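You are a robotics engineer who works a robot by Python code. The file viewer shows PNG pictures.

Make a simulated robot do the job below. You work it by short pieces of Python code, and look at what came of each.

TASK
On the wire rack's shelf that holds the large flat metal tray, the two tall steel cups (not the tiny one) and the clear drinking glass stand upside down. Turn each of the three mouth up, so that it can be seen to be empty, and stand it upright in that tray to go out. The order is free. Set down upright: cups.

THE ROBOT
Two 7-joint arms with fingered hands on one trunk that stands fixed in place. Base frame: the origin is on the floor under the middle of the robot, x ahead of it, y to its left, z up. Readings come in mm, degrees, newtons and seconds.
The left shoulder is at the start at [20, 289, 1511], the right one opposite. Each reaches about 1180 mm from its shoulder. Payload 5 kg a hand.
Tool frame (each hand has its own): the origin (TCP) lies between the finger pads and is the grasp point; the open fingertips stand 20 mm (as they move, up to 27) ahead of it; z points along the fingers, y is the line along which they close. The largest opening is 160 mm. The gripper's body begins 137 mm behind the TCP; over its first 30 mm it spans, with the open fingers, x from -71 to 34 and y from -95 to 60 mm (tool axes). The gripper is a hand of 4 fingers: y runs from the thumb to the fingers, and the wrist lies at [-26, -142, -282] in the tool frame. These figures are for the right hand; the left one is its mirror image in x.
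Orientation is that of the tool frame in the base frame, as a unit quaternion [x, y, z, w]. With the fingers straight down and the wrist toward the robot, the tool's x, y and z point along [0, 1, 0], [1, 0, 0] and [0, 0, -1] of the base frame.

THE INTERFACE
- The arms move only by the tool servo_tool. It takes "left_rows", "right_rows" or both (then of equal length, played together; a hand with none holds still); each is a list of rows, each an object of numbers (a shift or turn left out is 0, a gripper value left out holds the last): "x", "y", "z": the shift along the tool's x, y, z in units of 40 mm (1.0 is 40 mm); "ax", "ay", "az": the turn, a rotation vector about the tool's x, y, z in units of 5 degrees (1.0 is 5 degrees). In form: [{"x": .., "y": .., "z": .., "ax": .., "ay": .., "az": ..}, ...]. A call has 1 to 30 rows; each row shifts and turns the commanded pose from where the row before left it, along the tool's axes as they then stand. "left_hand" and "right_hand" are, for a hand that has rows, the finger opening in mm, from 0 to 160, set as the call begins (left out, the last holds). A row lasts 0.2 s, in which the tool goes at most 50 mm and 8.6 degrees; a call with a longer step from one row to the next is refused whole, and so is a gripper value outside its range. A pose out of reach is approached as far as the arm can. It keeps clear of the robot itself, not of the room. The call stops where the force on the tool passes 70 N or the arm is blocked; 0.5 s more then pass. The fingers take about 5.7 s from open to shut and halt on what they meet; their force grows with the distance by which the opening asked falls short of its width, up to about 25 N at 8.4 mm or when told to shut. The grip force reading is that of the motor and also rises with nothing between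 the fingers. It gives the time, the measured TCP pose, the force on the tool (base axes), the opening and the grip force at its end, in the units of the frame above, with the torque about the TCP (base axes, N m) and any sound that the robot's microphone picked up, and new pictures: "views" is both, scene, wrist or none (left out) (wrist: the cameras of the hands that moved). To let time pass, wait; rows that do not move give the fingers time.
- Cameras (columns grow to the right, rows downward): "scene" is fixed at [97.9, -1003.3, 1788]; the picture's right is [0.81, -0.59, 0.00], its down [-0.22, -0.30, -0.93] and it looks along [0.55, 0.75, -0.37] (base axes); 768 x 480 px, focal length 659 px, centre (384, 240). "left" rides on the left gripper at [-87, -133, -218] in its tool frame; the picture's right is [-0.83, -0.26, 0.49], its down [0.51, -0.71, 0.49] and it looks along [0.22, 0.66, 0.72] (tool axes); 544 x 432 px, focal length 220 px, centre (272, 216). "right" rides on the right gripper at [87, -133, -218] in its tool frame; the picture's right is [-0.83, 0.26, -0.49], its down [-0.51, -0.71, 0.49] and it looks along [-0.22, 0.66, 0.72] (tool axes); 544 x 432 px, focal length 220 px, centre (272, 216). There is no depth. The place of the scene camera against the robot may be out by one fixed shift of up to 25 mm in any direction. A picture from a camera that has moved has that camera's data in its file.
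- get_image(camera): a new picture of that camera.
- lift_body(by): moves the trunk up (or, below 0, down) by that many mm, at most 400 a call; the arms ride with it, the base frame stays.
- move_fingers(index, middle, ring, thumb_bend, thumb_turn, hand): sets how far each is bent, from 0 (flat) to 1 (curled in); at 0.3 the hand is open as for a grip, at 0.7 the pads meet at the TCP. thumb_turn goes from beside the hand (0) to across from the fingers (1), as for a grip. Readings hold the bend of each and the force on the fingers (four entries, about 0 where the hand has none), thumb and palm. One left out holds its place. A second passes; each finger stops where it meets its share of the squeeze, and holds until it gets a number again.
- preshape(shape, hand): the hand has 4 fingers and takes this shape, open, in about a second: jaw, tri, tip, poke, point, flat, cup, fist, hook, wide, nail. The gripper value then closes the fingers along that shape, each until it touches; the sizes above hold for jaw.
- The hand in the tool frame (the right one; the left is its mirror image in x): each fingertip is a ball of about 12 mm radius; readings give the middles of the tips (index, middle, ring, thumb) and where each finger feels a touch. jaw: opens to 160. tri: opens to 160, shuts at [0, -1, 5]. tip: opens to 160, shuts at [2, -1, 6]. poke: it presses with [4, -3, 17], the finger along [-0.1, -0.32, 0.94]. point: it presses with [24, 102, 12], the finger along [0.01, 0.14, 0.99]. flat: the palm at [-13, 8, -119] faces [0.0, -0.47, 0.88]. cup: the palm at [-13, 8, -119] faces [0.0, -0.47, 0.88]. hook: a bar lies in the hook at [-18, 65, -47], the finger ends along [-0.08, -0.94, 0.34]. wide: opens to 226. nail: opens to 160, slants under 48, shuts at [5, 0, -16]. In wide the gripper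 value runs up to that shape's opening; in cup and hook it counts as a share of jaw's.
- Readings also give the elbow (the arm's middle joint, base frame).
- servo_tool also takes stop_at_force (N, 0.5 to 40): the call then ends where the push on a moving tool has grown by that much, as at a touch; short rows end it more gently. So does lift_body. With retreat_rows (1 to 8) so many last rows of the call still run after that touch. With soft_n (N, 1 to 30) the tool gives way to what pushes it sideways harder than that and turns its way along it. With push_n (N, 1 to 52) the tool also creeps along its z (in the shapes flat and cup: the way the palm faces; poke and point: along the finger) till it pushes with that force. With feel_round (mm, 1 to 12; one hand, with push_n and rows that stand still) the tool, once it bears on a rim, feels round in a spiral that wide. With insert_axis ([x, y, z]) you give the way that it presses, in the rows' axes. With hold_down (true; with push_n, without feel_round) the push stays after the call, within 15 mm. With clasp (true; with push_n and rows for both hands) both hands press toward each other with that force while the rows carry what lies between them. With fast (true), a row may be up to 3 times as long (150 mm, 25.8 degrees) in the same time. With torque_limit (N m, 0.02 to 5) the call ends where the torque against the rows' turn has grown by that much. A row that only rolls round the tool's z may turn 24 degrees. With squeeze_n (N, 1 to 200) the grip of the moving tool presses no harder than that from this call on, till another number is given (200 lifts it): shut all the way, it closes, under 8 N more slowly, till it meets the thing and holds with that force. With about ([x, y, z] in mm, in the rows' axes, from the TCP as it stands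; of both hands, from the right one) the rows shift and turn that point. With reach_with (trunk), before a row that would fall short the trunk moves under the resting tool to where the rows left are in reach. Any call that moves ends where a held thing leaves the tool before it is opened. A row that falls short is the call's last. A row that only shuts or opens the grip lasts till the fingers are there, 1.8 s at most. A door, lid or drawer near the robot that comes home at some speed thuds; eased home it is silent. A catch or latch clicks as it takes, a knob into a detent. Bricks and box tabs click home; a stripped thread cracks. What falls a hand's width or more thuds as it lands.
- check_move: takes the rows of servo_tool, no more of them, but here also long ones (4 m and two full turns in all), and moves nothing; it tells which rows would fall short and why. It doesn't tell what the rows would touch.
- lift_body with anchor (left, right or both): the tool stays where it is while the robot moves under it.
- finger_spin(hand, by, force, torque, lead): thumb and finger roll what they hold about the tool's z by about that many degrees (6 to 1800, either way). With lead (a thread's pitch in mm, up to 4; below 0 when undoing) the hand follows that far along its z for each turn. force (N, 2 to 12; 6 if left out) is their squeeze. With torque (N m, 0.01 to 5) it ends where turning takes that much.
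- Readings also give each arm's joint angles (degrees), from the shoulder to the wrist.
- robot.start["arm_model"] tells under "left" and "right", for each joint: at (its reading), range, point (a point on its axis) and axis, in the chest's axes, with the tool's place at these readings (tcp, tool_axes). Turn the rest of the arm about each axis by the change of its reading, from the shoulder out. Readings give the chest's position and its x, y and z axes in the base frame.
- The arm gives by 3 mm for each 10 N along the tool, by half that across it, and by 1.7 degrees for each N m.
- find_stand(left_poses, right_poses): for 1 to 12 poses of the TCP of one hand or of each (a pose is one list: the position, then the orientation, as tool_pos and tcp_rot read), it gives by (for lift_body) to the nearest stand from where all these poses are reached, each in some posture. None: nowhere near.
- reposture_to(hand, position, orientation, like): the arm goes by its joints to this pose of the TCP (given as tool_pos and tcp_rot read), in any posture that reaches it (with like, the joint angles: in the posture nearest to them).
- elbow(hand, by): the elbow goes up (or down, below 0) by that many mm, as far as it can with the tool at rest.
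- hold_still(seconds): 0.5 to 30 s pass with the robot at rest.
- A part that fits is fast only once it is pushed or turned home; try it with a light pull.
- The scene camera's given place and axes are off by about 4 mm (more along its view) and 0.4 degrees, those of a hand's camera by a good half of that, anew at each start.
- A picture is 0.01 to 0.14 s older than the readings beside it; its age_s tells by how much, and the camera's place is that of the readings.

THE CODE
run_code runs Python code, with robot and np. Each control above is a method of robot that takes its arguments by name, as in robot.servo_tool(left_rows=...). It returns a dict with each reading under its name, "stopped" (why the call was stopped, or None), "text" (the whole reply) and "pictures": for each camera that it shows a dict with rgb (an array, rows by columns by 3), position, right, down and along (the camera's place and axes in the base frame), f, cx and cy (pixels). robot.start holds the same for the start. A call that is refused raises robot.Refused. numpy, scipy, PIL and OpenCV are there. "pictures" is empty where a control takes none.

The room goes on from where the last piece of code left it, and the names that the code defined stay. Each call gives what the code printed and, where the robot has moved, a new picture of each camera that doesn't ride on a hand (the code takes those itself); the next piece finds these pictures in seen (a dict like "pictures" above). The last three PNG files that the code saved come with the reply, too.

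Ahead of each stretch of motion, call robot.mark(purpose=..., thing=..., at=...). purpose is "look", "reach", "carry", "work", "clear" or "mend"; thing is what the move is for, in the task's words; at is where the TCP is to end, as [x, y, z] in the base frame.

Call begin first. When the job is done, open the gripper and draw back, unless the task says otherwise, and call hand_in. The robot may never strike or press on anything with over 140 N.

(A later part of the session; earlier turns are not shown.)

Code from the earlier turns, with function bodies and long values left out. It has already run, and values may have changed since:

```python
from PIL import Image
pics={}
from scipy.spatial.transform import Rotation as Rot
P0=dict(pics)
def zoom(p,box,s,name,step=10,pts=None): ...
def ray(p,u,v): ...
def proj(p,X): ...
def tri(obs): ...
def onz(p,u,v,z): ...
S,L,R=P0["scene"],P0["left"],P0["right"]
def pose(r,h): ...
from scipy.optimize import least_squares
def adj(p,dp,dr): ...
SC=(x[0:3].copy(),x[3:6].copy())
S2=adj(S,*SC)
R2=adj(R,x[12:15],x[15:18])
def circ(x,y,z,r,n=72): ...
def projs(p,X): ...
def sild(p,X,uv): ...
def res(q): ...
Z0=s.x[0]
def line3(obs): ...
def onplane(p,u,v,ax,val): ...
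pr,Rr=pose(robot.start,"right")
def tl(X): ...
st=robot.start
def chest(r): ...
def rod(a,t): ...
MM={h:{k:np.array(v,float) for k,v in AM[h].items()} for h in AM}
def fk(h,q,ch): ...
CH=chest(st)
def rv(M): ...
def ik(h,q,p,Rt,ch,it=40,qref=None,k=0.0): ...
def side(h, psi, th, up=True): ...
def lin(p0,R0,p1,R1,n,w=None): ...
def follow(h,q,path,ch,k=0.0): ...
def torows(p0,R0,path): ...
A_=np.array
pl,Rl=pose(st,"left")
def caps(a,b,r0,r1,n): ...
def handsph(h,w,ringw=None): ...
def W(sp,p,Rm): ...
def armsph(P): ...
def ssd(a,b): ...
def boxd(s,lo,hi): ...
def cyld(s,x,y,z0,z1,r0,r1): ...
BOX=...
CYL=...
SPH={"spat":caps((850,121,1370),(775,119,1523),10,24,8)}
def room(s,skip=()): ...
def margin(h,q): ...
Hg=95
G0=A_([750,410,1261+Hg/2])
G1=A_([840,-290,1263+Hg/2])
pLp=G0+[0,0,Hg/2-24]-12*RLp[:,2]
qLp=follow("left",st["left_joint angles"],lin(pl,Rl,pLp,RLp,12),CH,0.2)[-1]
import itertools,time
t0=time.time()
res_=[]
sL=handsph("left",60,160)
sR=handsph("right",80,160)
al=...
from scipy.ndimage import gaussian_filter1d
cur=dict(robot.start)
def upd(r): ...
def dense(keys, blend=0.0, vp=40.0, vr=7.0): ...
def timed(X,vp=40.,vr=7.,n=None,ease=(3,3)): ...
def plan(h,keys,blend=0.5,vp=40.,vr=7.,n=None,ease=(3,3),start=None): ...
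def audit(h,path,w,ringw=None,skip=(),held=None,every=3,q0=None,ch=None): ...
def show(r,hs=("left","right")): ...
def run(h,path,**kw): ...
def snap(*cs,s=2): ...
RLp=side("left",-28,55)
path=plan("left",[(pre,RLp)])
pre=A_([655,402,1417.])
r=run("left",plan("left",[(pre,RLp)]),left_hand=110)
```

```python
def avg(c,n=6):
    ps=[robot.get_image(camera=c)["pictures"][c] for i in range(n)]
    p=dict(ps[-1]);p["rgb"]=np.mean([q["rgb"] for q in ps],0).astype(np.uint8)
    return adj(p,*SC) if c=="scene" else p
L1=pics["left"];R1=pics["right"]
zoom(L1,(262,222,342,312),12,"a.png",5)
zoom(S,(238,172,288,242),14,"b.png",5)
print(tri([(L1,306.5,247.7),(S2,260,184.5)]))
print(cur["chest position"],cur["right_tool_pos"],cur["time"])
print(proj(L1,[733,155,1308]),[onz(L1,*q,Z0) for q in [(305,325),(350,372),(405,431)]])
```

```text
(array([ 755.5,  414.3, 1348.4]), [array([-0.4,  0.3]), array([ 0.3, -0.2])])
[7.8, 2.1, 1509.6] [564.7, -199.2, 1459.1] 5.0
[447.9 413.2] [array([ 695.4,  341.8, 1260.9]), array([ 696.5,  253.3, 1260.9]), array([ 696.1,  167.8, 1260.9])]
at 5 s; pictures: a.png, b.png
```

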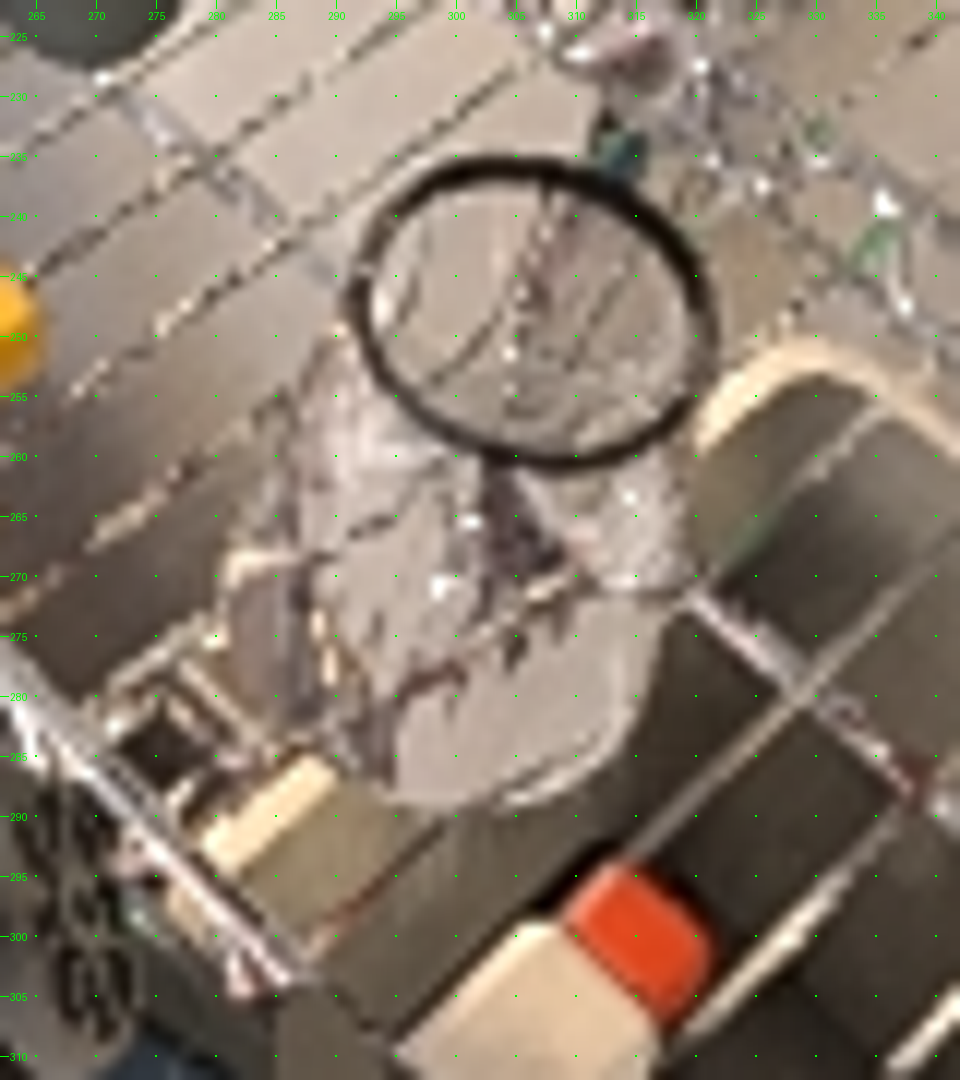

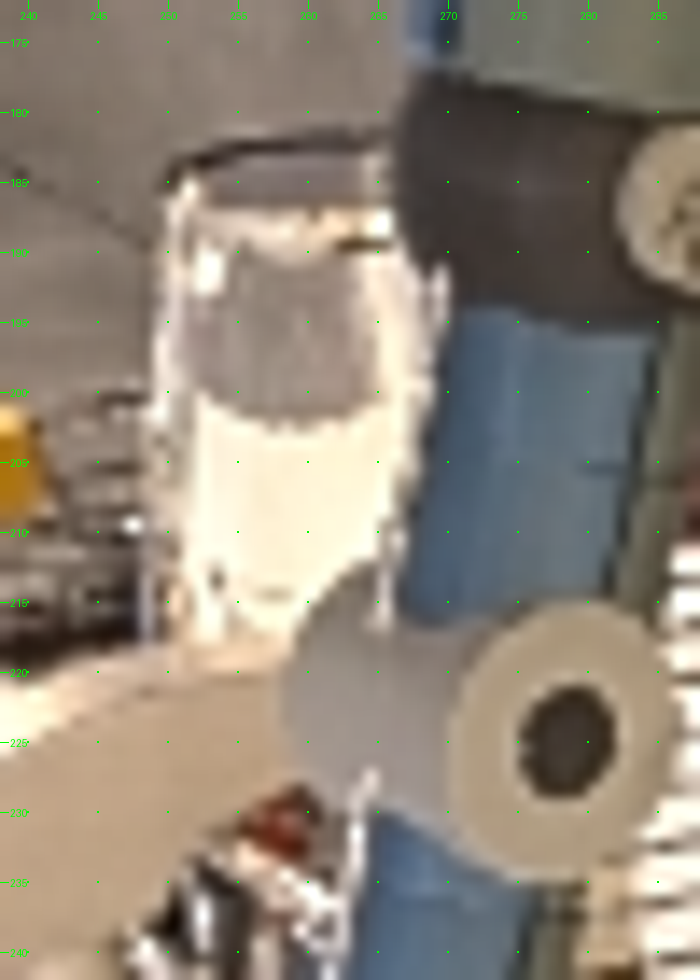

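```python
ring=[(290.8,247),(304,235),(321.7,250),(309,261.2),(317,239.5),(296,256),(295,238),(318,258)]
sil=[(280.7,272),(300,289.3),(314,284.5),(317,274),(285,283),(292,288),(308,288.5)]
ssil=[(249.6,185),(249,198),(247.6,216),(261,181.4)]
def res(c):
    top=circ(c[0],c[1],Z0+c[2],c[4]);X=np.r_[circ(c[0],c[1],Z0,c[3]),top]
    return np.r_[sild(L1,top,ring),sild(L1,X,sil),sild(S2,X,ssil)]
s=least_squares(res,[755,414,88,35,26]);print(s.x,s.fun)
print("nozzles",[onz(L1,*q,1285) for q in [(315,301),(260,250)]])
rim=[(378,255),(410,226),(460,243),(506,300),(475,330),(420,312)]
for z in (1395,1405):print([onz(L1,*q,z).round() for q in rim])
def res(c):
    top=circ(*c);return np.r_[sild(L1,top,rim),sild(R2,top,[(115,30),(95,40),(60,33),(100,10)]),sild(S2,top,[(315,159.3)])]
s2=least_squares(res,[835,290,1400,80]);print("bowl",s2.x,s2.fun)
```

```text
[758.6 415.6  85.5  35.9  26.9] [ 0.  -0.1 -0.5  0.3  0.3  0.  -0.3 -0.2 -0.8 -0.8  0.8  0.2 -0.3 -0.3  0.1  0.4  0.5  1.3  0.2]
nozzles [array([ 728.1,  353.9, 1285. ]), array([ 724.2,  492.4, 1285. ])]
[array([ 795.,  323., 1395.]), array([ 891.,  317., 1395.]), array([ 921.,  248., 1395.]), array([ 863.,  178., 1395.]), array([ 788.,  197., 1395.]), array([ 759.,  249., 1395.])]
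[array([ 785.,  323., 1405.]), array([ 878.,  316., 1405.]), array([ 906.,  251., 1405.]), array([ 851.,  183., 1405.]), array([ 778.,  201., 1405.]), array([ 750.,  251., 1405.])]
bowl [ 811.7  261.5 1419.4   72.5] [ 0.6 -0.5  0.2  1.2 -1.   0.9  0.1 -0.1 -1.3 -1.2 -1.8]
at 5 s; pictures: none, as the robot has not moved
```

```python
CYL["bowls"]=(812,262,1305,1422,80,80);CYL["bowlb"]=(815,266,1261,1310,45,50)
BOX["white"]=((628,338,1000),(738,372,1296));BOX["yellow"]=((630,478,1000),(738,514,1296))
def handsph(h,w,shape="jaw"):
    out=[];d=(160-w)/2;zt=2*(1-((w-80)/80)**2)
    def fin(mcp,pip,dip,tip,d):
        pip=A_(pip)+[0,-0.45*d,0.16*d];dip=A_(dip)+[0,-0.75*d,zt+0.08*d];tip=A_(tip)+[0,-d,zt]
        out.extend([caps(mcp,pip,18,16,4),caps(pip,dip,17,16,3),caps(dip,tip,14,12,3)])
    t=shape=="tri"
    fin((15,30,-120),(13+2*t,70,-59),(11+4*t,84,-22),(11+5*t,92,5),d)
    fin((-17,33,-125),(-19+2*t,76,-63),(-19+3*t,88,-23),(-19+3*t,92,6),d)
    if t: fin((-45,38,-127),(-48,35,-55),(-47,-8,-55),(-45,-11,-86),0)
    else: fin((-45,38,-127),(-51,87,-71),(-49,96,-28),(-48,93,0),d)
    m=A_([5,-62+0.3*d,-80]);ip=A_([0,-82+0.7*d,-28+zt+0.08*d]);tp=A_([0,-93+d,3+zt])
    out.extend([caps((10,-40,-150),m,29,22,4),caps(m,ip,18,16,3),caps(ip,tp,15,12,3)])
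    out.append(caps((5,20,-135),(-10,-50,-190),26,40,4));out.append(caps((-45,25,-135),(-40,-50,-190),26,40,4))
    out.append(caps((-26,-75,-200),(-26,-142,-282),50,WR,3))
    out.append(caps((30,-120,-228),(87,-133,-218),25,25,2))
    o=np.vstack(out)
    if h=="left":o[:,0]*=-1
    return o
WR=75
Hg=86;G0=A_([758.6,415.6,1261+Hg/2]);G1=A_([835,-295,1263+Hg/2])
RLp=side("left",-28,58);pLp=G0+[0,0,Hg/2-21]-7*RLp[:,2]
CH=chest(cur)
qLp=follow("left",cur["left_joint angles"],lin(*pose(cur,"left"),pLp,RLp,5),CH,0.2)[-1];print(pLp,qLp[0],qLp[2][[3,5]],room(np.r_[W(handsph("left",100,"tri"),pLp,RLp),armsph(qLp[2])])[:5])
sL=np.r_[handsph("left",56,"tri"),handsph("left",90,"tri")];sR=np.r_[handsph("right",64,"tri"),handsph("right",100,"tri")]
res_=[];pr,Rr=pose(cur,"right")
for G in (A_([550,40,1380.]),A_([560,-40,1400.])):
  for el,hd in ((0,-90),(25,-90),(50,-90),(0,-70),(25,-65),(50,-60),(70,-90)):
    m=A_([np.cos(np.radians(el))*np.cos(np.radians(hd)),np.cos(np.radians(el))*np.sin(np.radians(hd)),np.sin(np.radians(el))])
    Ls=[];Rs=[]
    for a in range(0,360,15):
        T=rod(m,np.radians(a))@al(A_([0,0,-1.]),m);p=G+T@(pLp-G0);Rm=T@RLp
        o=follow("left",qLp[0],lin(pLp,RLp,p,Rm,8),CH)
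        tr=np.abs(np.diff([qLp[0]]+[x[0] for x in o],axis=0)).sum()
        if max(x[1] for x in o)<3 and margin("left",o[-1][0])>8: Ls.append((a,p,Rm,o[-1],tr))
        for up in (True,False):
            RRp=side("right",25 if up else -10,40,up);pRp=G1+[0,0,Hg/2-23]-7*RRp[:,2]
            T=rod(m,np.radians(a))@al(A_([0,0,1.]),m);p=G+T@(pRp-G1);Rm=T@RRp
            o=follow("right",cur["right_joint angles"],lin(pr,Rr,p,Rm,6)+lin(p,Rm,pRp,RRp,6),CH)
            tr=np.abs(np.diff([cur["right_joint angles"]]+[x[0] for x in o],axis=0)).sum()
            if max(x[1] for x in o)<3 and margin("right",o[5][0])>8: Rs.append((a,p,Rm,o[5],tr,up,o[-1]))
    for l in Ls:
        a=np.r_[W(sL,l[1],l[2]),armsph(l[3][2])];ra=room(a)[0]
        for r in Rs:
            b=np.r_[W(sR,r[1],r[2]),armsph(r[3][2])]
            c=round(ssd(a,b))
            if c>20: res_.append((round(l[4]+r[4]),G[1],el,hd,l[0],r[0],r[5],c,min(ra,room(b)[0]),l[3][0].round().astype(int),r[3][0].round().astype(int),r[6][0].round().astype(int)))
for x in sorted([x for x in res_ if x[8][0]>25],key=lambda x:x[0])[:25]:print(*x)
```

```text
[ 755.3  417.3 1331.9] [126.8  56.8  50.2 114.2  55.3  69.7 -42.7] [[ 246.1  651.8 1651.8]
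 [ 536.7  372.3 1557. ]] [(20, 'white'), (31, 'yellow'), (33, 'upper'), (37, 'bowls'), (44, 'shelf')]
588 -40.0 25 -90 300 270 False 27 (88, 'upper') [ 98  56  77 124 141  25 -13] [133  37  68 119  94  63 -88] [ 134   41   27  101   49   -2 -172]
591 40.0 0 -90 315 270 False 35 (106, 'A') [117  60  68 133 104  37  17] [122  44  68 127  77  41 -69] [ 134   41   27  101   49   -2 -172]
593 -40.0 0 -90 315 270 False 35 (93, 'trayF') [117  48  72 130  98  36  30] [125  54  66 126  88  42 -86] [ 134   41   27  101   49   -2 -172]
594 -40.0 25 -90 315 270 False 35 (88, 'upper') [108  55  62 131 111   4   6] [133  37  68 119  94  63 -88] [ 134   41   27  101   49   -2 -172]
595 -40.0 25 -90 315 285 False 27 (109, 'upper') [108  55  62 131 111   4   6] [133  41  67 130  76  59 -82] [ 134   41   27  101   47   -2 -171]
597 -40.0 0 -90 300 270 False 27 (93, 'trayF') [116  46  75 121 122  44  19] [125  54  66 126  88  42 -86] [ 134   41   27  101   49   -2 -172]
600 40.0 0 -90 300 270 False 27 (106, 'A') [116  57  71 124 124  47  10] [122  44  68 127  77  41 -69] [ 134   41   27  101   49   -2 -172]
610 40.0 25 -90 300 270 False 27 (84, 'white') [ 98  66  75 124 149  32 -26] [131  27  69 117  92  62 -79] [ 134   41   27  101   49   -2 -172]
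611 40.0 25 -90 315 270 False 35 (105, 'A') [ 98  68  71 132 133  15 -24] [131  27  69 117  92  62 -79] [ 134   41   27  101   49   -2 -172]
616 40.0 25 -90 315 285 False 27 (106, 'white') [ 98  68  71 132 133  15 -24] [131  29  68 127  73  60 -71] [ 134   41   27  101   41   -2 -164]
620 40.0 0 -90 315 255 False 42 (102, 'A') [117  60  68 133 104  37  17] [120  41  69 117 103  45 -86] [ 134   41   27  101   49   -2 -172]
622 -40.0 25 -90 300 255 False 35 (68, 'upper') [ 98  56  77 124 141  25 -13] [130  34  68 109 109  69 -93] [ 134   41   27  101   49   -2 -172]
627 -40.0 25 -90 315 255 False 42 (68, 'upper') [108  55  62 131 111   4   6] [130  34  68 109 109  69 -93] [ 134   41   27  101   49   -2 -172]
628 40.0 0 -90 300 255 False 35 (102, 'A') [116  57  71 124 124  47  10] [120  41  69 117 103  45 -86] [ 134   41   27  101   49   -2 -172]
641 -40.0 25 -90 285 255 False 27 (68, 'upper') [ 96  53  81 114 154  41 -14] [130  34  68 109 109  69 -93] [ 134   41   27  101   49   -2 -172]
650 40.0 25 -90 300 255 False 35 (84, 'white') [ 98  66  75 124 149  32 -26] [128  25  69 107 108  67 -85] [ 134   41   27  101   49   -2 -172]
651 40.0 25 -90 315 255 False 42 (85, 'upper') [ 98  68  71 132 133  15 -24] [128  25  69 107 108  67 -85] [ 134   41   27  101   49   -2 -172]
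652 -40.0 0 -90 315 285 False 27 (106, 'trayF') [117  48  72 130  98  36  30] [123  58  66 136  59  41 -70] [ 134   41   27  101   49   -2 -172]
653 40.0 0 -90 285 255 False 27 (83, 'upper') [114  53  73 115 139  57   8] [120  41  69 117 103  45 -86] [ 134   41   27  101   49   -2 -172]
653 40.0 0 -90 315 285 False 27 (111, 'A') [117  60  68 133 104  37  17] [119  46  69 136  48  46 -54] [ 134   42   28  101   32   -1 -156]
667 -40.0 25 -90 300 240 False 42 (34, 'upper') [ 98  56  77 124 141  25 -13] [127  30  67  98 121  77 -96] [ 134   41   27  101   49   -2 -172]
673 -40.0 25 -90 315 240 False 35 (34, 'upper') [108  55  62 131 111   4   6] [127  30  67  98 121  77 -96] [ 134   41   27  101   49   -2 -172]
677 40.0 25 -65 255 285 False 22 (67, 'upper') [105  67  68 134 135  16  13] [ 124   27   72  104  109   62 -116] [ 134   41   27  101   49   -2 -172]
686 -40.0 25 -90 285 240 False 35 (34, 'upper') [ 96  53  81 114 154  41 -14] [127  30  67  98 121  77 -96] [ 134   41   27  101   49   -2 -172]
691 40.0 25 -90 300 240 False 42 (44, 'upper') [ 98  66  75 124 149  32 -26] [125  22  69  96 120  74 -89] [ 134   41   27  101   49   -2 -172]
at 5 s; pictures: none, as the robot has not moved
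```

```python
WR=58
def armsph(P): return np.vstack([caps(P[5],P[3],52,62,7),caps(P[3],P[1],62,75,7)])
def handover(G,el,hd,aL,aR,RRp,pRp):
    m=A_([np.cos(np.radians(el))*np.cos(np.radians(hd)),np.cos(np.radians(el))*np.sin(np.radians(hd)),np.sin(np.radians(el))])
    T=rod(m,np.radians(aL))@al(A_([0,0,-1.]),m);a=(G+T@(pLp-G0),T@RLp)
    T=rod(m,np.radians(aR))@al(A_([0,0,1.]),m);b=(G+T@(pRp-G1),T@RRp)
    return m,a,b
RRp=side("right",-10,40,False);pRp=G1+[0,0,Hg/2-23]-7*RRp[:,2]
GH=A_([565,0,1385.])
m,HL,HR=handover(GH,5,-90,315,272,RRp,pRp)
np.set_printoptions(precision=2)
print(HL[0],HL[1].T,HR[0],HR[1].T,sep="\n")
pl,Rl=pose(cur,"left")
lp=[(pLp,RLp),(pLp+[-30,0,50],RLp),(pLp+[-130,-30,70],RLp)]+lin(pLp+[-130,-30,70],RLp,*HL,3)+[HL]
sb=HR[0]-60*HR[1][:,2]+30*m
rp=[(pr,Rr)]*3+lin(pr,Rr,sb,HR[1],3)+[HR]
print(robot.check_move(left_rows=torows(pl,Rl,lp),right_rows=torows(pr,Rr,rp))["text"])
print(robot.check_move(right_rows=torows(pr,Rr,rp+lin(*HR,pRp+[-100,0,60],RRp,3)+[(pRp,RRp)]))["text"])
def campose(h,p,Rm):
    c=dict(P0[h]);p0,R0=pose(robot.start,h);T=Rm@R0.T
    c["position"]=p+T@(c["position"]-p0)
    for k in ("right","down","along"):c[k]=T@c[k]
    return c
print("glass in right cam",projs(campose("right",sb,HR[1]),[GH-43*m,GH+43*m]),projs(campose("right",*HR),[GH-43*m,GH+43*m]),"left",projs(campose("left",*HL),[GH-43*m,GH+43*m]))
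path=plan("left",[(pLp+[-22,8,48],RLp),(pLp,RLp)],vp=25);audit("left",path,100,"tri",every=1)
gl=lambda s:cyld(s,758.6,415.6,1261,1347,36,27)
print([round(gl(W(handsph("left",100,"tri"),*x))) for x in path])
```

```text
[ 561.45   27.92 1383.65]
[[-0.81 -0.51  0.29]
 [-0.29 -0.08 -0.95]
 [ 0.51 -0.86 -0.08]]
[ 565.75  -23.94 1392.43]
[[ 0.09  0.82  0.57]
 [ 0.99 -0.01 -0.14]
 [-0.11  0.57 -0.81]]
every row is in reach
left fingertips at the last pose, as now bent (base frame): [[556.0, 25.0, 1314.0], [530.0, 10.0, 1323.0], [482.0, 81.0, 1414.0], [582.0, 30.0, 1448.0]]
right fingertips at the last pose, as now bent (base frame): [[656.0, -15.0, 1384.0], [654.0, -39.0, 1366.0], [654.0, -66.0, 1354.0], [473.0, -23.0, 1404.0]]
every row is in reach
right fingertips at the last pose, as now bent (base frame): [[842.0, -206.0, 1322.0], [862.0, -208.0, 1344.0], [876.0, -210.0, 1370.0], [816.0, -388.0, 1331.0]]
glass in right cam [[194.39 269.98]
 [245.59 278.69]] [[224.56 258.77]
 [288.98 268.14]] left [[276.06 255.48]
 [273.56 288.68]]
0 [ 661.  404. 1417.] [152  59  36 129  63  72 -38] 0 el [ 160  665 1715] [(79, 'postL'), (90, 'upper'), (94, 'yellow')] 
1 [ 671.  407. 1412.] [151  58  36 127  63  70 -39] 0 el [ 167  662 1717] [(72, 'postL'), (86, 'upper'), (89, 'yellow')] 
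2 [ 686.  411. 1404.] [149  57  35 124  63  69 -39] 0 el [ 177  656 1720] [(63, 'postL'), (81, 'upper'), (81, 'yellow')] 
3 [ 706.  417. 1394.] [147  55  35 121  63  67 -40] 0 el [ 192  647 1722] [(54, 'postL'), (64, 'upper'), (70, 'yellow')] 
4 [ 726.  423. 1382.] [144  53  35 118  63  65 -41] 0 el [ 207  639 1724] [(41, 'upper'), (50, 'postL'), (59, 'yellow')] 
5 [ 741.  422. 1364.] [142  52  35 116  61  63 -40] 0 el [ 223  631 1722] [(28, 'upper'), (45, 'yellow'), (49, 'postL')] 
6 [ 748.  420. 1348.] [140  51  35 115  60  62 -38] 0 el [ 234  626 1718] [(27, 'upper'), (36, 'white'), (36, 'yellow')] 
7 [ 753.  418. 1337.] [138  50  35 114  59  61 -37] 0 el [ 241  623 1716] [(25, 'white'), (30, 'upper'), (32, 'yellow')] 
8 [ 755.  417. 1332.] [137  50  35 114  59  61 -37] 0 el [ 245  621 1714] [(20, 'white'), (31, 'yellow'), (33, 'upper')] 
[70, 62, 51, 40, 33, 26, 22, 21, 19]
at 5 s; pictures: scene
```

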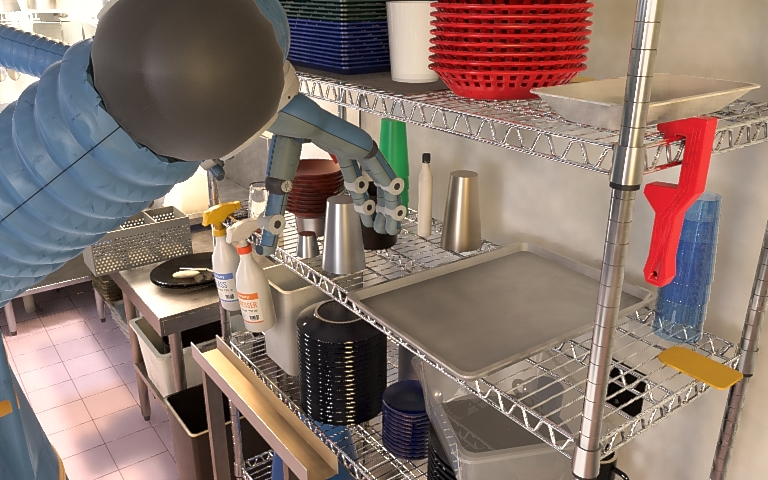

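```python
np.set_printoptions(precision=1)
robot.mark(purpose="reach",thing="clear drinking glass",at=pLp.tolist())
path=plan("left",[(pLp+[-32,12,32],RLp),(pLp,RLp)],vp=25)
print([round(gl(W(handsph("left",95,"tri"),*x))) for x in path])
r=run("left",path,left_hand=92)
snap("left");L3=pics["left"]
zoom(L3,(210,190,340,340),7,"a.png",10,pts=np.r_[circ(758.6,415.6,1346.5,27,24),circ(758.6,415.6,1261,36,24)])
```

```text
[70, 61, 49, 35, 26, 20, 19, 18, 18]
stopped None t 7.3 []
left {'tool_pos': [754.9, 417.0, 1331.7], 'tcp_rot': [0.235, 0.933, -0.065, 0.266], 'wrist_force': [0.2, 0.7, 0.1], 'torque': [-0.04, 0.05, -0.05], 'width': 91.6, 'finger_force': 0.0, 'shape': 'tri', 'bend': [0.47, 0.47, 0.95, 0.47, 1.0], 'finger forces': [0.0, 0.0, 0.0, 0.0, 0.0, 0.0], 'fingertips': [[-14.6, 58.2, 6.5], [16.0, 58.1, 5.9], [45.5, -11.2, -87.1], [0.0, -58.6, 4.8]], 'joint angles': [137.8, 51.7, 35.8, 115.8, 57.8, 62.9, -37.4], 'elbow': [238.7, 626.6, 1712.0]}
at 7 s; pictures: scene, left.png, a.png
```

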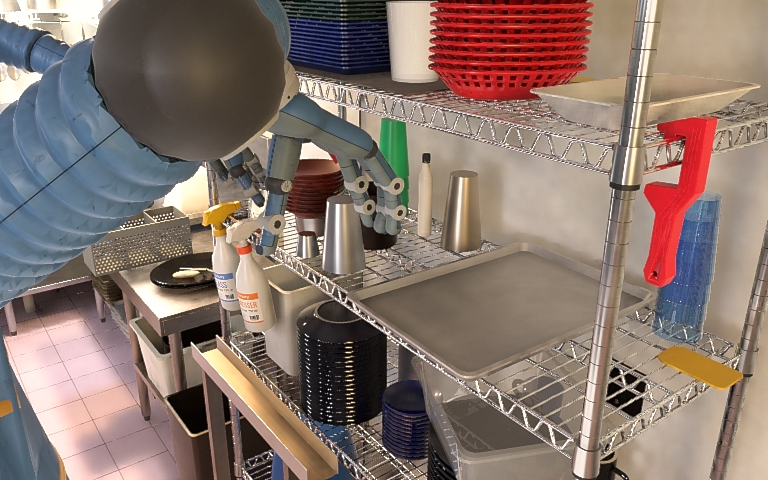

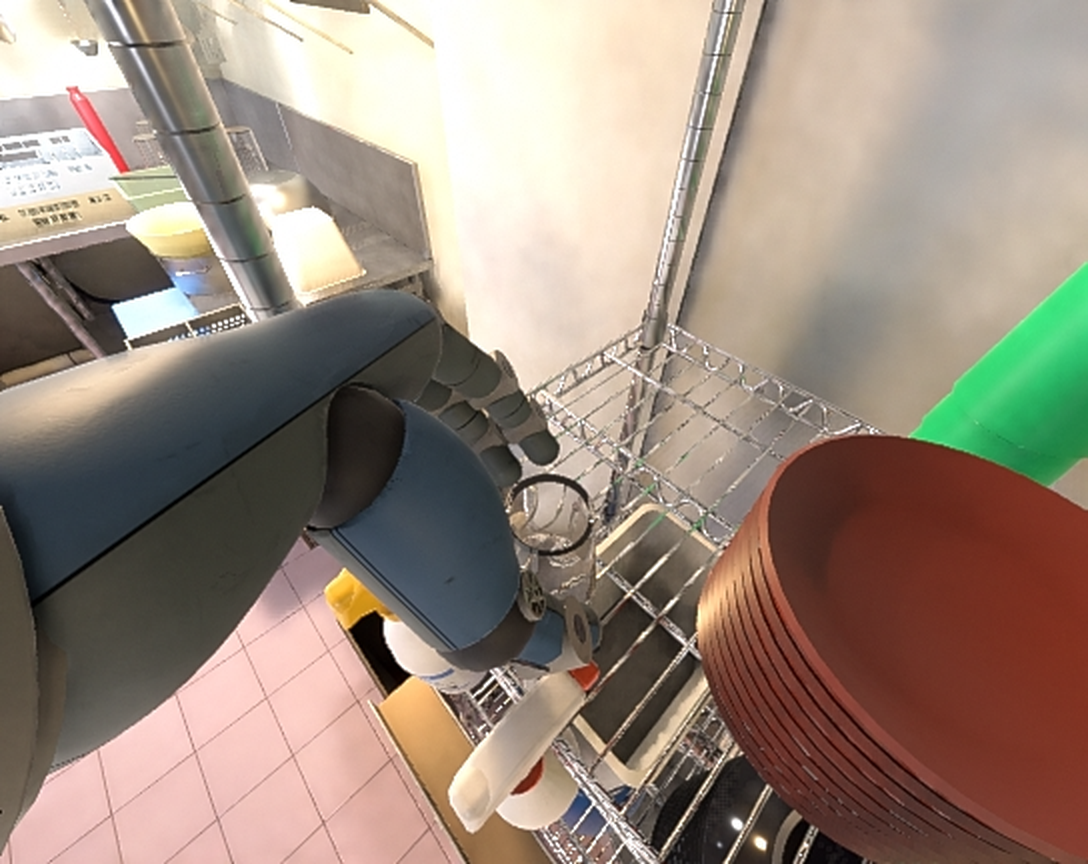

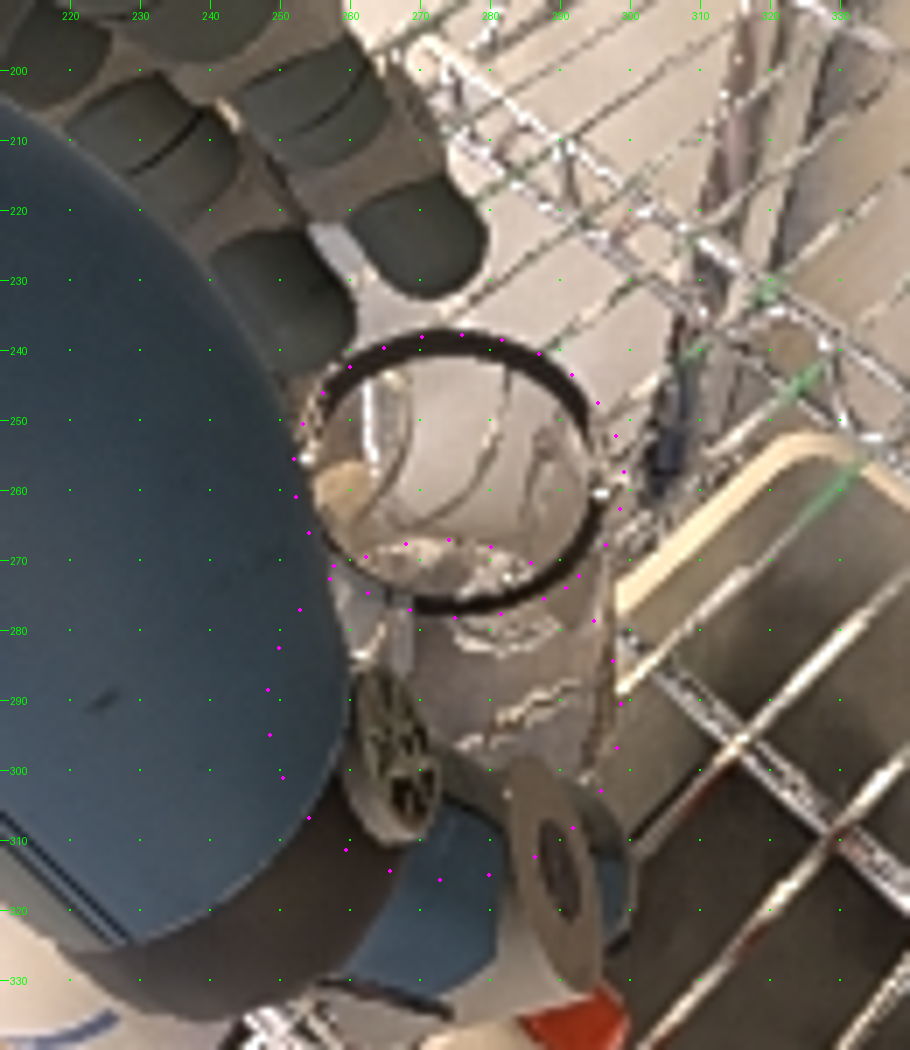

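```python
r=upd(robot.servo_tool(left_rows=[{}]*2,left_hand=0,squeeze_n=12));show(r,("left",));print(r["text"][-900:])
snap("left",s=0)
zoom(pics["left"],(210,190,340,340),6,"a.png",10,pts=np.r_[circ(758.6,415.6,1346.5,27,24),circ(758.6,415.6,1261,36,24)])
```

```text
stopped None t 10.8 []
left {'tool_pos': [753.5, 417.6, 1330.6], 'tcp_rot': [0.236, 0.932, -0.065, 0.266], 'wrist_force': [-0.8, -1.2, 0.4], 'mean force': [0.13, -0.1, 0.07], 'torque': [-0.01, -0.06, 0.0], 'width': 45.3, 'finger_force': 11.8, 'shape': 'tri', 'bend': [0.59, 0.59, 1.0, 0.57, 1.0], 'finger forces': [5.6, 4.8, 0.0, 0.0, 10.9, 0.0], 'fingertips': [[-14.9, 33.3, 7.3], [16.0, 34.0, 5.3], [44.7, -6.9, -103.3], [-0.1, -41.0, 5.0]], 'touch': [[-10.3, 23.6, 5.9], [16.1, 23.9, 7.5], None, [1.4, -29.0, 4.8]], 'joint angles': [137.9, 51.9, 35.7, 116.1, 57.6, 62.9, -37.3], 'elbow': [237.9, 630.8, 1710.7]}
23.9, 7.5], -, [1.4, -29.0, 4.8]]
left_joint angles: [137.9, 51.9, 35.7, 116.1, 57.6, 62.9, -37.3]
left_elbow: [237.9, 630.8, 1710.7]
right_tool_pos: [564.9, -199.5, 1459.0]
right_tcp_rot: [0.707, 0.707, -0.001, -0.001]
right_wrist_force: [0.4, -0.2, 0.3]
right_mean force: [0.09, -0.08, 0.0]
right_torque: [0.04, 0.02, 0.01]
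right_width: 159.5
right_finger_force: 0.1
right_shape: jaw
right_bend: [0.3, 0.3, 0.3, 0.3, 0.97]
right_finger forces: [0.0, 0.0, 0.0, 0.0, 0.0, 0.1]
right_fingertips: [[10.9, 91.4, 5.4], [-18.7, 92.5, 6.1], [-47.9, 93.1, 0.2], [0.7, -93.5, 2.9]]
right_joint angles: [141.9, 47.9, 65.3, 124.8, 90.4, 73.2, -105.2]
right_elbow: [231.8, -600.4, 1754.4]
left joints allow a turn about the tool's z of: [250.0, -300.0]
trunk travel left (down, up): [-512.0, 178.0]
chest position: [9.1, 2.0, 1510.3]
chest axes: [[1.0, 0.0, -0.0065], [0.0, 1.0, -0.0009], [0.0065, 0.0009, 1.0]]
at 11 s; pictures: scene, a.png
```

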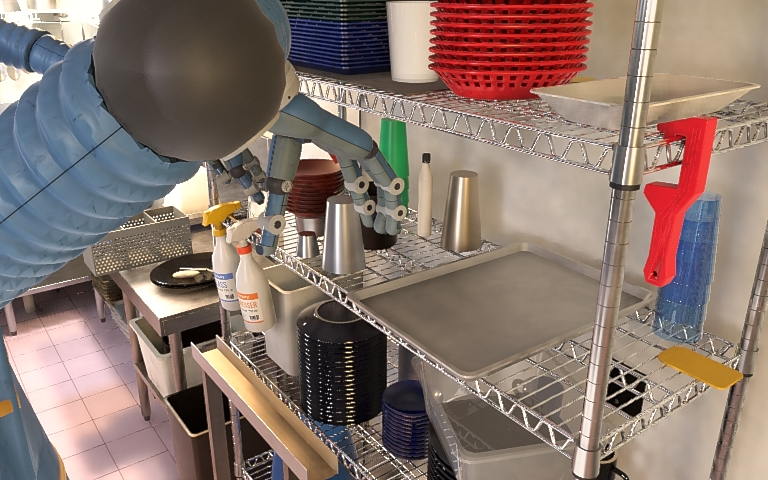

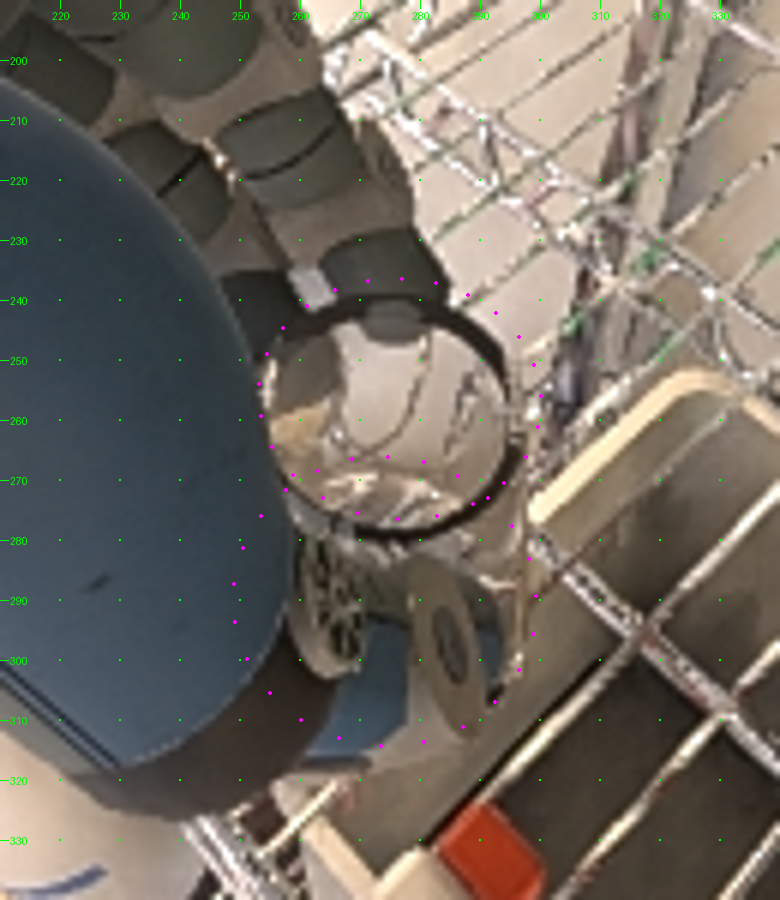

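```python
pl,Rl=pose(cur,"left");pr,Rr=pose(cur,"right")
gL=Rl.T@(G0-pl);gL[1]=-2.6;mL=Rl.T@A_([0,0,-1.]);print(gL,mL.round(3).tolist())
def conepts(c,m,H,rb,rm):
    T=al(A_([0,0,1.]),m);X=np.vstack([circ(0,0,-H/2+H*s,rb+(rm-rb)*s,16) for s in np.linspace(0,1,5)])@T.T+c
    return np.c_[X,np.zeros(len(X))]
heldL=conepts(gL,mL,86,27,36)
HLp=(GH-HL[1]@gL,HL[1])
k3=lin(pl,Rl,*HLp,10)[0][1]
lpath=plan("left",[(pl+[-2,0,14],Rl),(pl+[-38,7,42],Rl),(pl+[-125,5,66],k3),HLp],blend=0.4,vp=32,vr=6)
audit("left",lpath,50,"tri",held=heldL,every=2)
sb=HR[0]-55*HR[1][:,2]+35*m
rpath=plan("right",[(sb,HR[1])],n=len(lpath),ease=(6,6))
audit("right",rpath,130,"tri",every=6)
print([round(ssd(np.r_[W(handsph("left",50,"tri"),*a),W(heldL,*a)],W(handsph("right",105,"tri"),*b))) for a,b in zip(lpath,rpath)])
print(robot.check_move(left_rows=torows(pl,Rl,lpath),right_rows=torows(pr,Rr,rpath))["text"])
```

```text
[ 9.4 -2.6 25.5] [0.527, -0.004, 0.85]
0 [ 751.  418. 1338.] [138  51  36 115  59  63 -38] 0 el [ 241  628 1710] [(28, 'white'), (30, 'yellow'), (32, 'upper')] [(8, 'shelf'), (9, 'white')]
2 [ 723.  423. 1366.] [143  54  36 119  61  65 -41] 0 el [ 211  643 1713] [(44, 'upper'), (46, 'yellow'), (56, 'white')] [(10, 'white'), (24, 'yellow')]
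4 [ 664.  423. 1387.] [150  61  36 125  67  70 -43] 0 el [ 161  675 1697] [(63, 'yellow'), (70, 'postL'), (80, 'white')] [(26, 'white'), (35, 'yellow')]
6 [ 624.  396. 1396.] [153  64  38 127  77  72 -40] 0 el [ 143  685 1688] [(78, 'yellow'), (83, 'white'), (110, 'postL')] [(30, 'white'), (72, 'shelf')]
8 [ 615.  345. 1394.] [150  61  41 126  87  69 -34] 0 el [ 159  674 1700] [(57, 'white'), (98, 'upper'), (103, 'yellow')] [(22, 'white'), (79, 'shelf')]
10 [ 606.  294. 1392.] [148  60  44 125  96  65 -27] 0 el [ 173  666 1706] [(58, 'white'), (88, 'upper'), (99, 'bowls')] [(66, 'white'), (88, 'shelf')]
12 [ 597.  243. 1390.] [145  58  46 125 103  60 -21] 0 el [ 187  660 1705] [(78, 'white'), (82, 'upper'), (102, 'bowls')] [(99, 'shelf'), (99, 'tiny')]
14 [ 588.  192. 1388.] [142  57  48 125 109  53 -15] 0 el [ 202  655 1702] [(81, 'upper'), (103, 'white'), (117, 'shelf')] [(106, 'tiny'), (110, 'shelf')]
16 [ 579.  141. 1386.] [138  56  50 127 112  45  -8] 0 el [ 218  649 1695] [(85, 'upper'), (117, 'tiny'), (122, 'shelf')] [(117, 'A'), (121, 'shelf')]
18 [ 570.   90. 1384.] [134  55  51 129 114  35   0] 0 el [ 238  641 1689] [(103, 'upper'), (128, 'shelf'), (137, 'tiny')] [(125, 'A'), (132, 'shelf')]
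20 [ 562.   46. 1383.] [131  52  50 131 113  24   9] 0 el [ 259  628 1687] [(132, 'upper'), (135, 'shelf'), (145, 'A')] [(124, 'trayF'), (124, 'trayL')]
22 [ 559.   26. 1382.] [130  50  49 131 112  18  13] 0 el [ 270  618 1690] [(139, 'shelf'), (147, 'upper'), (151, 'A')] [(117, 'trayF'), (117, 'trayL')]
0 [ 565. -199. 1459.] [ 141   48   65  124   90   72 -106] 0 el [ 236 -595 1755] [(73, 'upper'), (155, 'trayF'), (169, 'trayL')] 
6 [ 566. -174. 1455.] [ 139   49   66  123   92   68 -103] 0 el [ 239 -605 1740] [(73, 'upper'), (146, 'trayF'), (157, 'trayL')] 
12 [ 569. -135. 1448.] [135  52  67 123  93  59 -99] 0 el [ 244 -618 1714] [(73, 'upper'), (133, 'trayF'), (137, 'trayL')] 
18 [ 571. -100. 1442.] [130  54  68 124  93  51 -94] 0 el [ 249 -629 1689] [(76, 'upper'), (121, 'trayF'), (121, 'trayL')] 
22 [ 572.  -90. 1440.] [129  54  68 124  93  48 -92] 0 el [ 251 -631 1683] [(78, 'upper'), (118, 'trayF'), (118, 'trayL')] 
[426, 423, 422, 423, 428, 434, 428, 421, 414, 387, 352, 317, 283, 250, 217, 185, 155, 127, 101, 77, 60, 51, 47]
every row is in reach
left fingertips at the last pose, as now bent (base frame): [[567.0, 24.0, 1348.0], [541.0, 9.0, 1356.0], [474.0, 92.0, 1412.0], [575.0, 25.0, 1422.0]]
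right fingertips at the last pose, as now bent (base frame): [[662.0, -81.0, 1431.0], [660.0, -105.0, 1413.0], [659.0, -132.0, 1401.0], [479.0, -89.0, 1452.0]]
at 11 s; pictures: scene
```

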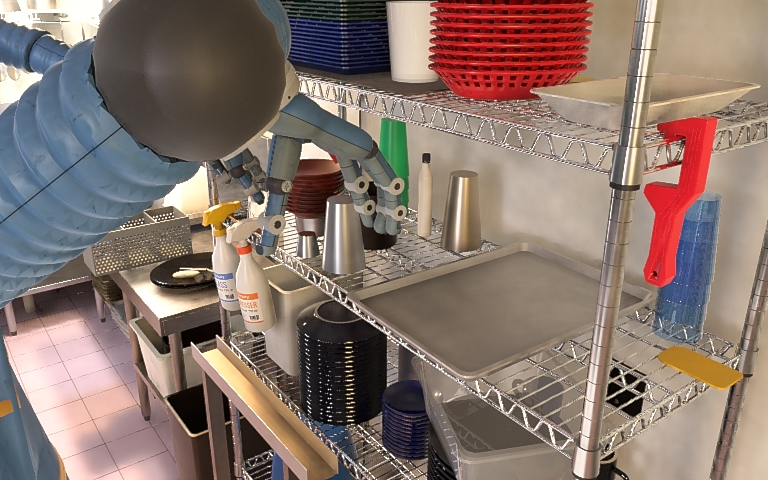

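```python
def run2(lp,rp,**kw):
    a=torows(*pose(cur,"left"),lp);b=torows(*pose(cur,"right"),rp)
    for i in range(0,len(a),30):
        r=upd(robot.servo_tool(left_rows=a[i:i+30],right_rows=b[i:i+30],**kw))
        if r["stopped"]:break
    show(r);return r
robot.mark(purpose="carry",thing="clear drinking glass",at=HLp[0].tolist())
r=upd(robot.preshape(shape="tri",hand="right"))
pl,Rl=pose(cur,"left")
lpath=plan("left",[(pl+[-2,1,14],Rl),(pl+[-38,9,44],Rl),(pl+[-130,8,80],k3),HLp],blend=0.4,vp=32,vr=6)
rpath=plan("right",[(sb,HR[1])],n=len(lpath),ease=(6,6))
r=run2(lpath,rpath,right_hand=100)
snap("left","right","scene",s=0)
snap("left","right")
```

```text
stopped None t 18.3 []
left {'tool_pos': [560.1, 26.7, 1386.6], 'tcp_rot': [0.3, -0.67, 0.674, -0.079], 'wrist_force': [0.2, -0.1, -1.7], 'torque': [0.09, -0.01, 0.0], 'width': 45.3, 'finger_force': 12.1, 'shape': 'tri', 'bend': [0.59, 0.59, 1.0, 0.57, 1.0], 'finger forces': [7.4, 4.5, 0.0, 0.0, 10.1, 0.0], 'fingertips': [[-14.9, 33.3, 7.3], [16.0, 34.0, 5.3], [44.7, -6.9, -103.3], [-0.1, -41.0, 5.0]], 'touch': [[-10.8, 24.5, 5.0], [14.2, 23.5, 8.0], None, [2.6, -29.4, 5.5]], 'joint angles': [130.2, 51.7, 50.9, 132.5, 110.2, 19.8, 15.3], 'elbow': [262.2, 621.5, 1686.5]}
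right {'tool_pos': [571.0, -93.6, 1441.9], 'tcp_rot': [0.691, 0.655, 0.165, -0.258], 'wrist_force': [-1.2, -0.2, 0.2], 'torque': [-0.01, 0.02, 0.01], 'width': 99.7, 'finger_force': 0.2, 'shape': 'tri', 'bend': [0.45, 0.45, 0.95, 0.45, 0.99], 'finger forces': [0.1, 0.0, 0.0, 0.0, 0.0, 0.1], 'fingertips': [[14.6, 62.1, 5.5], [-16.0, 61.7, 5.4], [-45.0, -11.4, -87.8], [0.6, -64.8, 4.6]], 'joint angles': [130.2, 54.8, 68.1, 124.8, 93.7, 48.8, -91.9], 'elbow': [245.2, -634.5, 1681.7]}
at 18 s; pictures: scene, left.png, right.png
```

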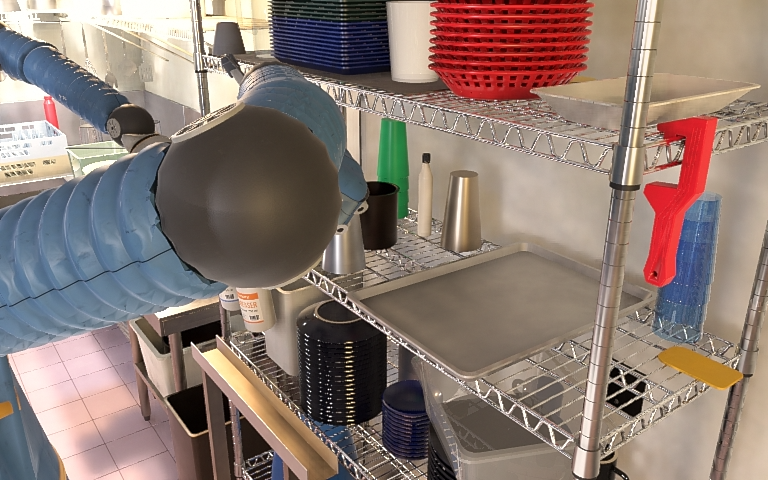

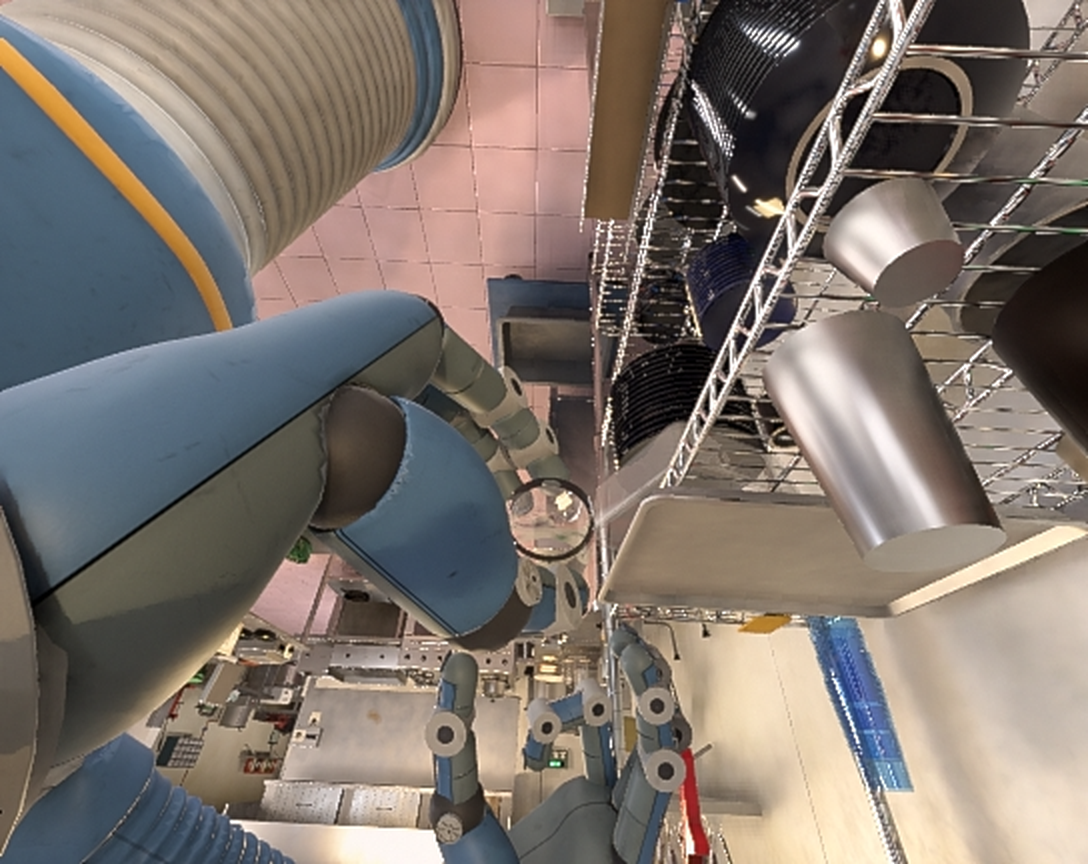

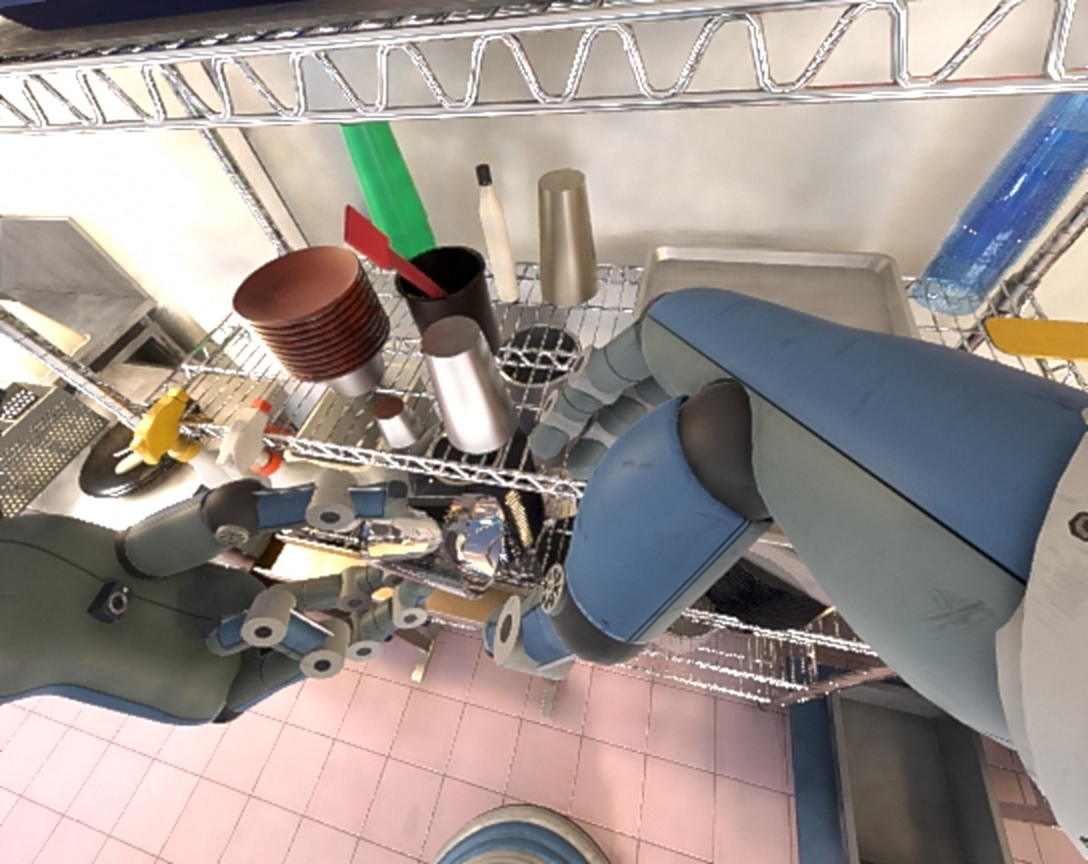

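```python
L4,R4=pics["left"],pics["right"]
pl,Rl=pose(cur,"left");Gw=pl+Rl@gL;mw=Rl@mL;print(Gw,mw.round(3).tolist())
def rings(c,m,H,rb,rm,n=28):
    T=al(A_([0,0,1.]),m);return np.r_[circ(0,0,-H/2,rb,n),circ(0,0,H/2,rm,n)]@T.T+c
zoom(R4,(160,225,280,320),10,"a.png",10,pts=rings(Gw,mw,86,25.5,35))
zoom(L4,(225,215,325,330),8,"b.png",10,pts=rings(Gw,mw,86,25.5,35))
zoom(R4,(160,70,320,240),6,"c.png",10,pts=np.r_[rings(A_([762.5,57.5,1331.5]),A_([0,0,-1.]),141.3,30,45.7),rings(A_([1036.6,3.8,1341.7]),A_([0,0,-1.]),161.6,29.5,45.5)])
```

```text
[ 566.3    0.3 1389.9] [0.01, -0.995, 0.095]
at 18 s; pictures: a.png, b.png, c.png
```

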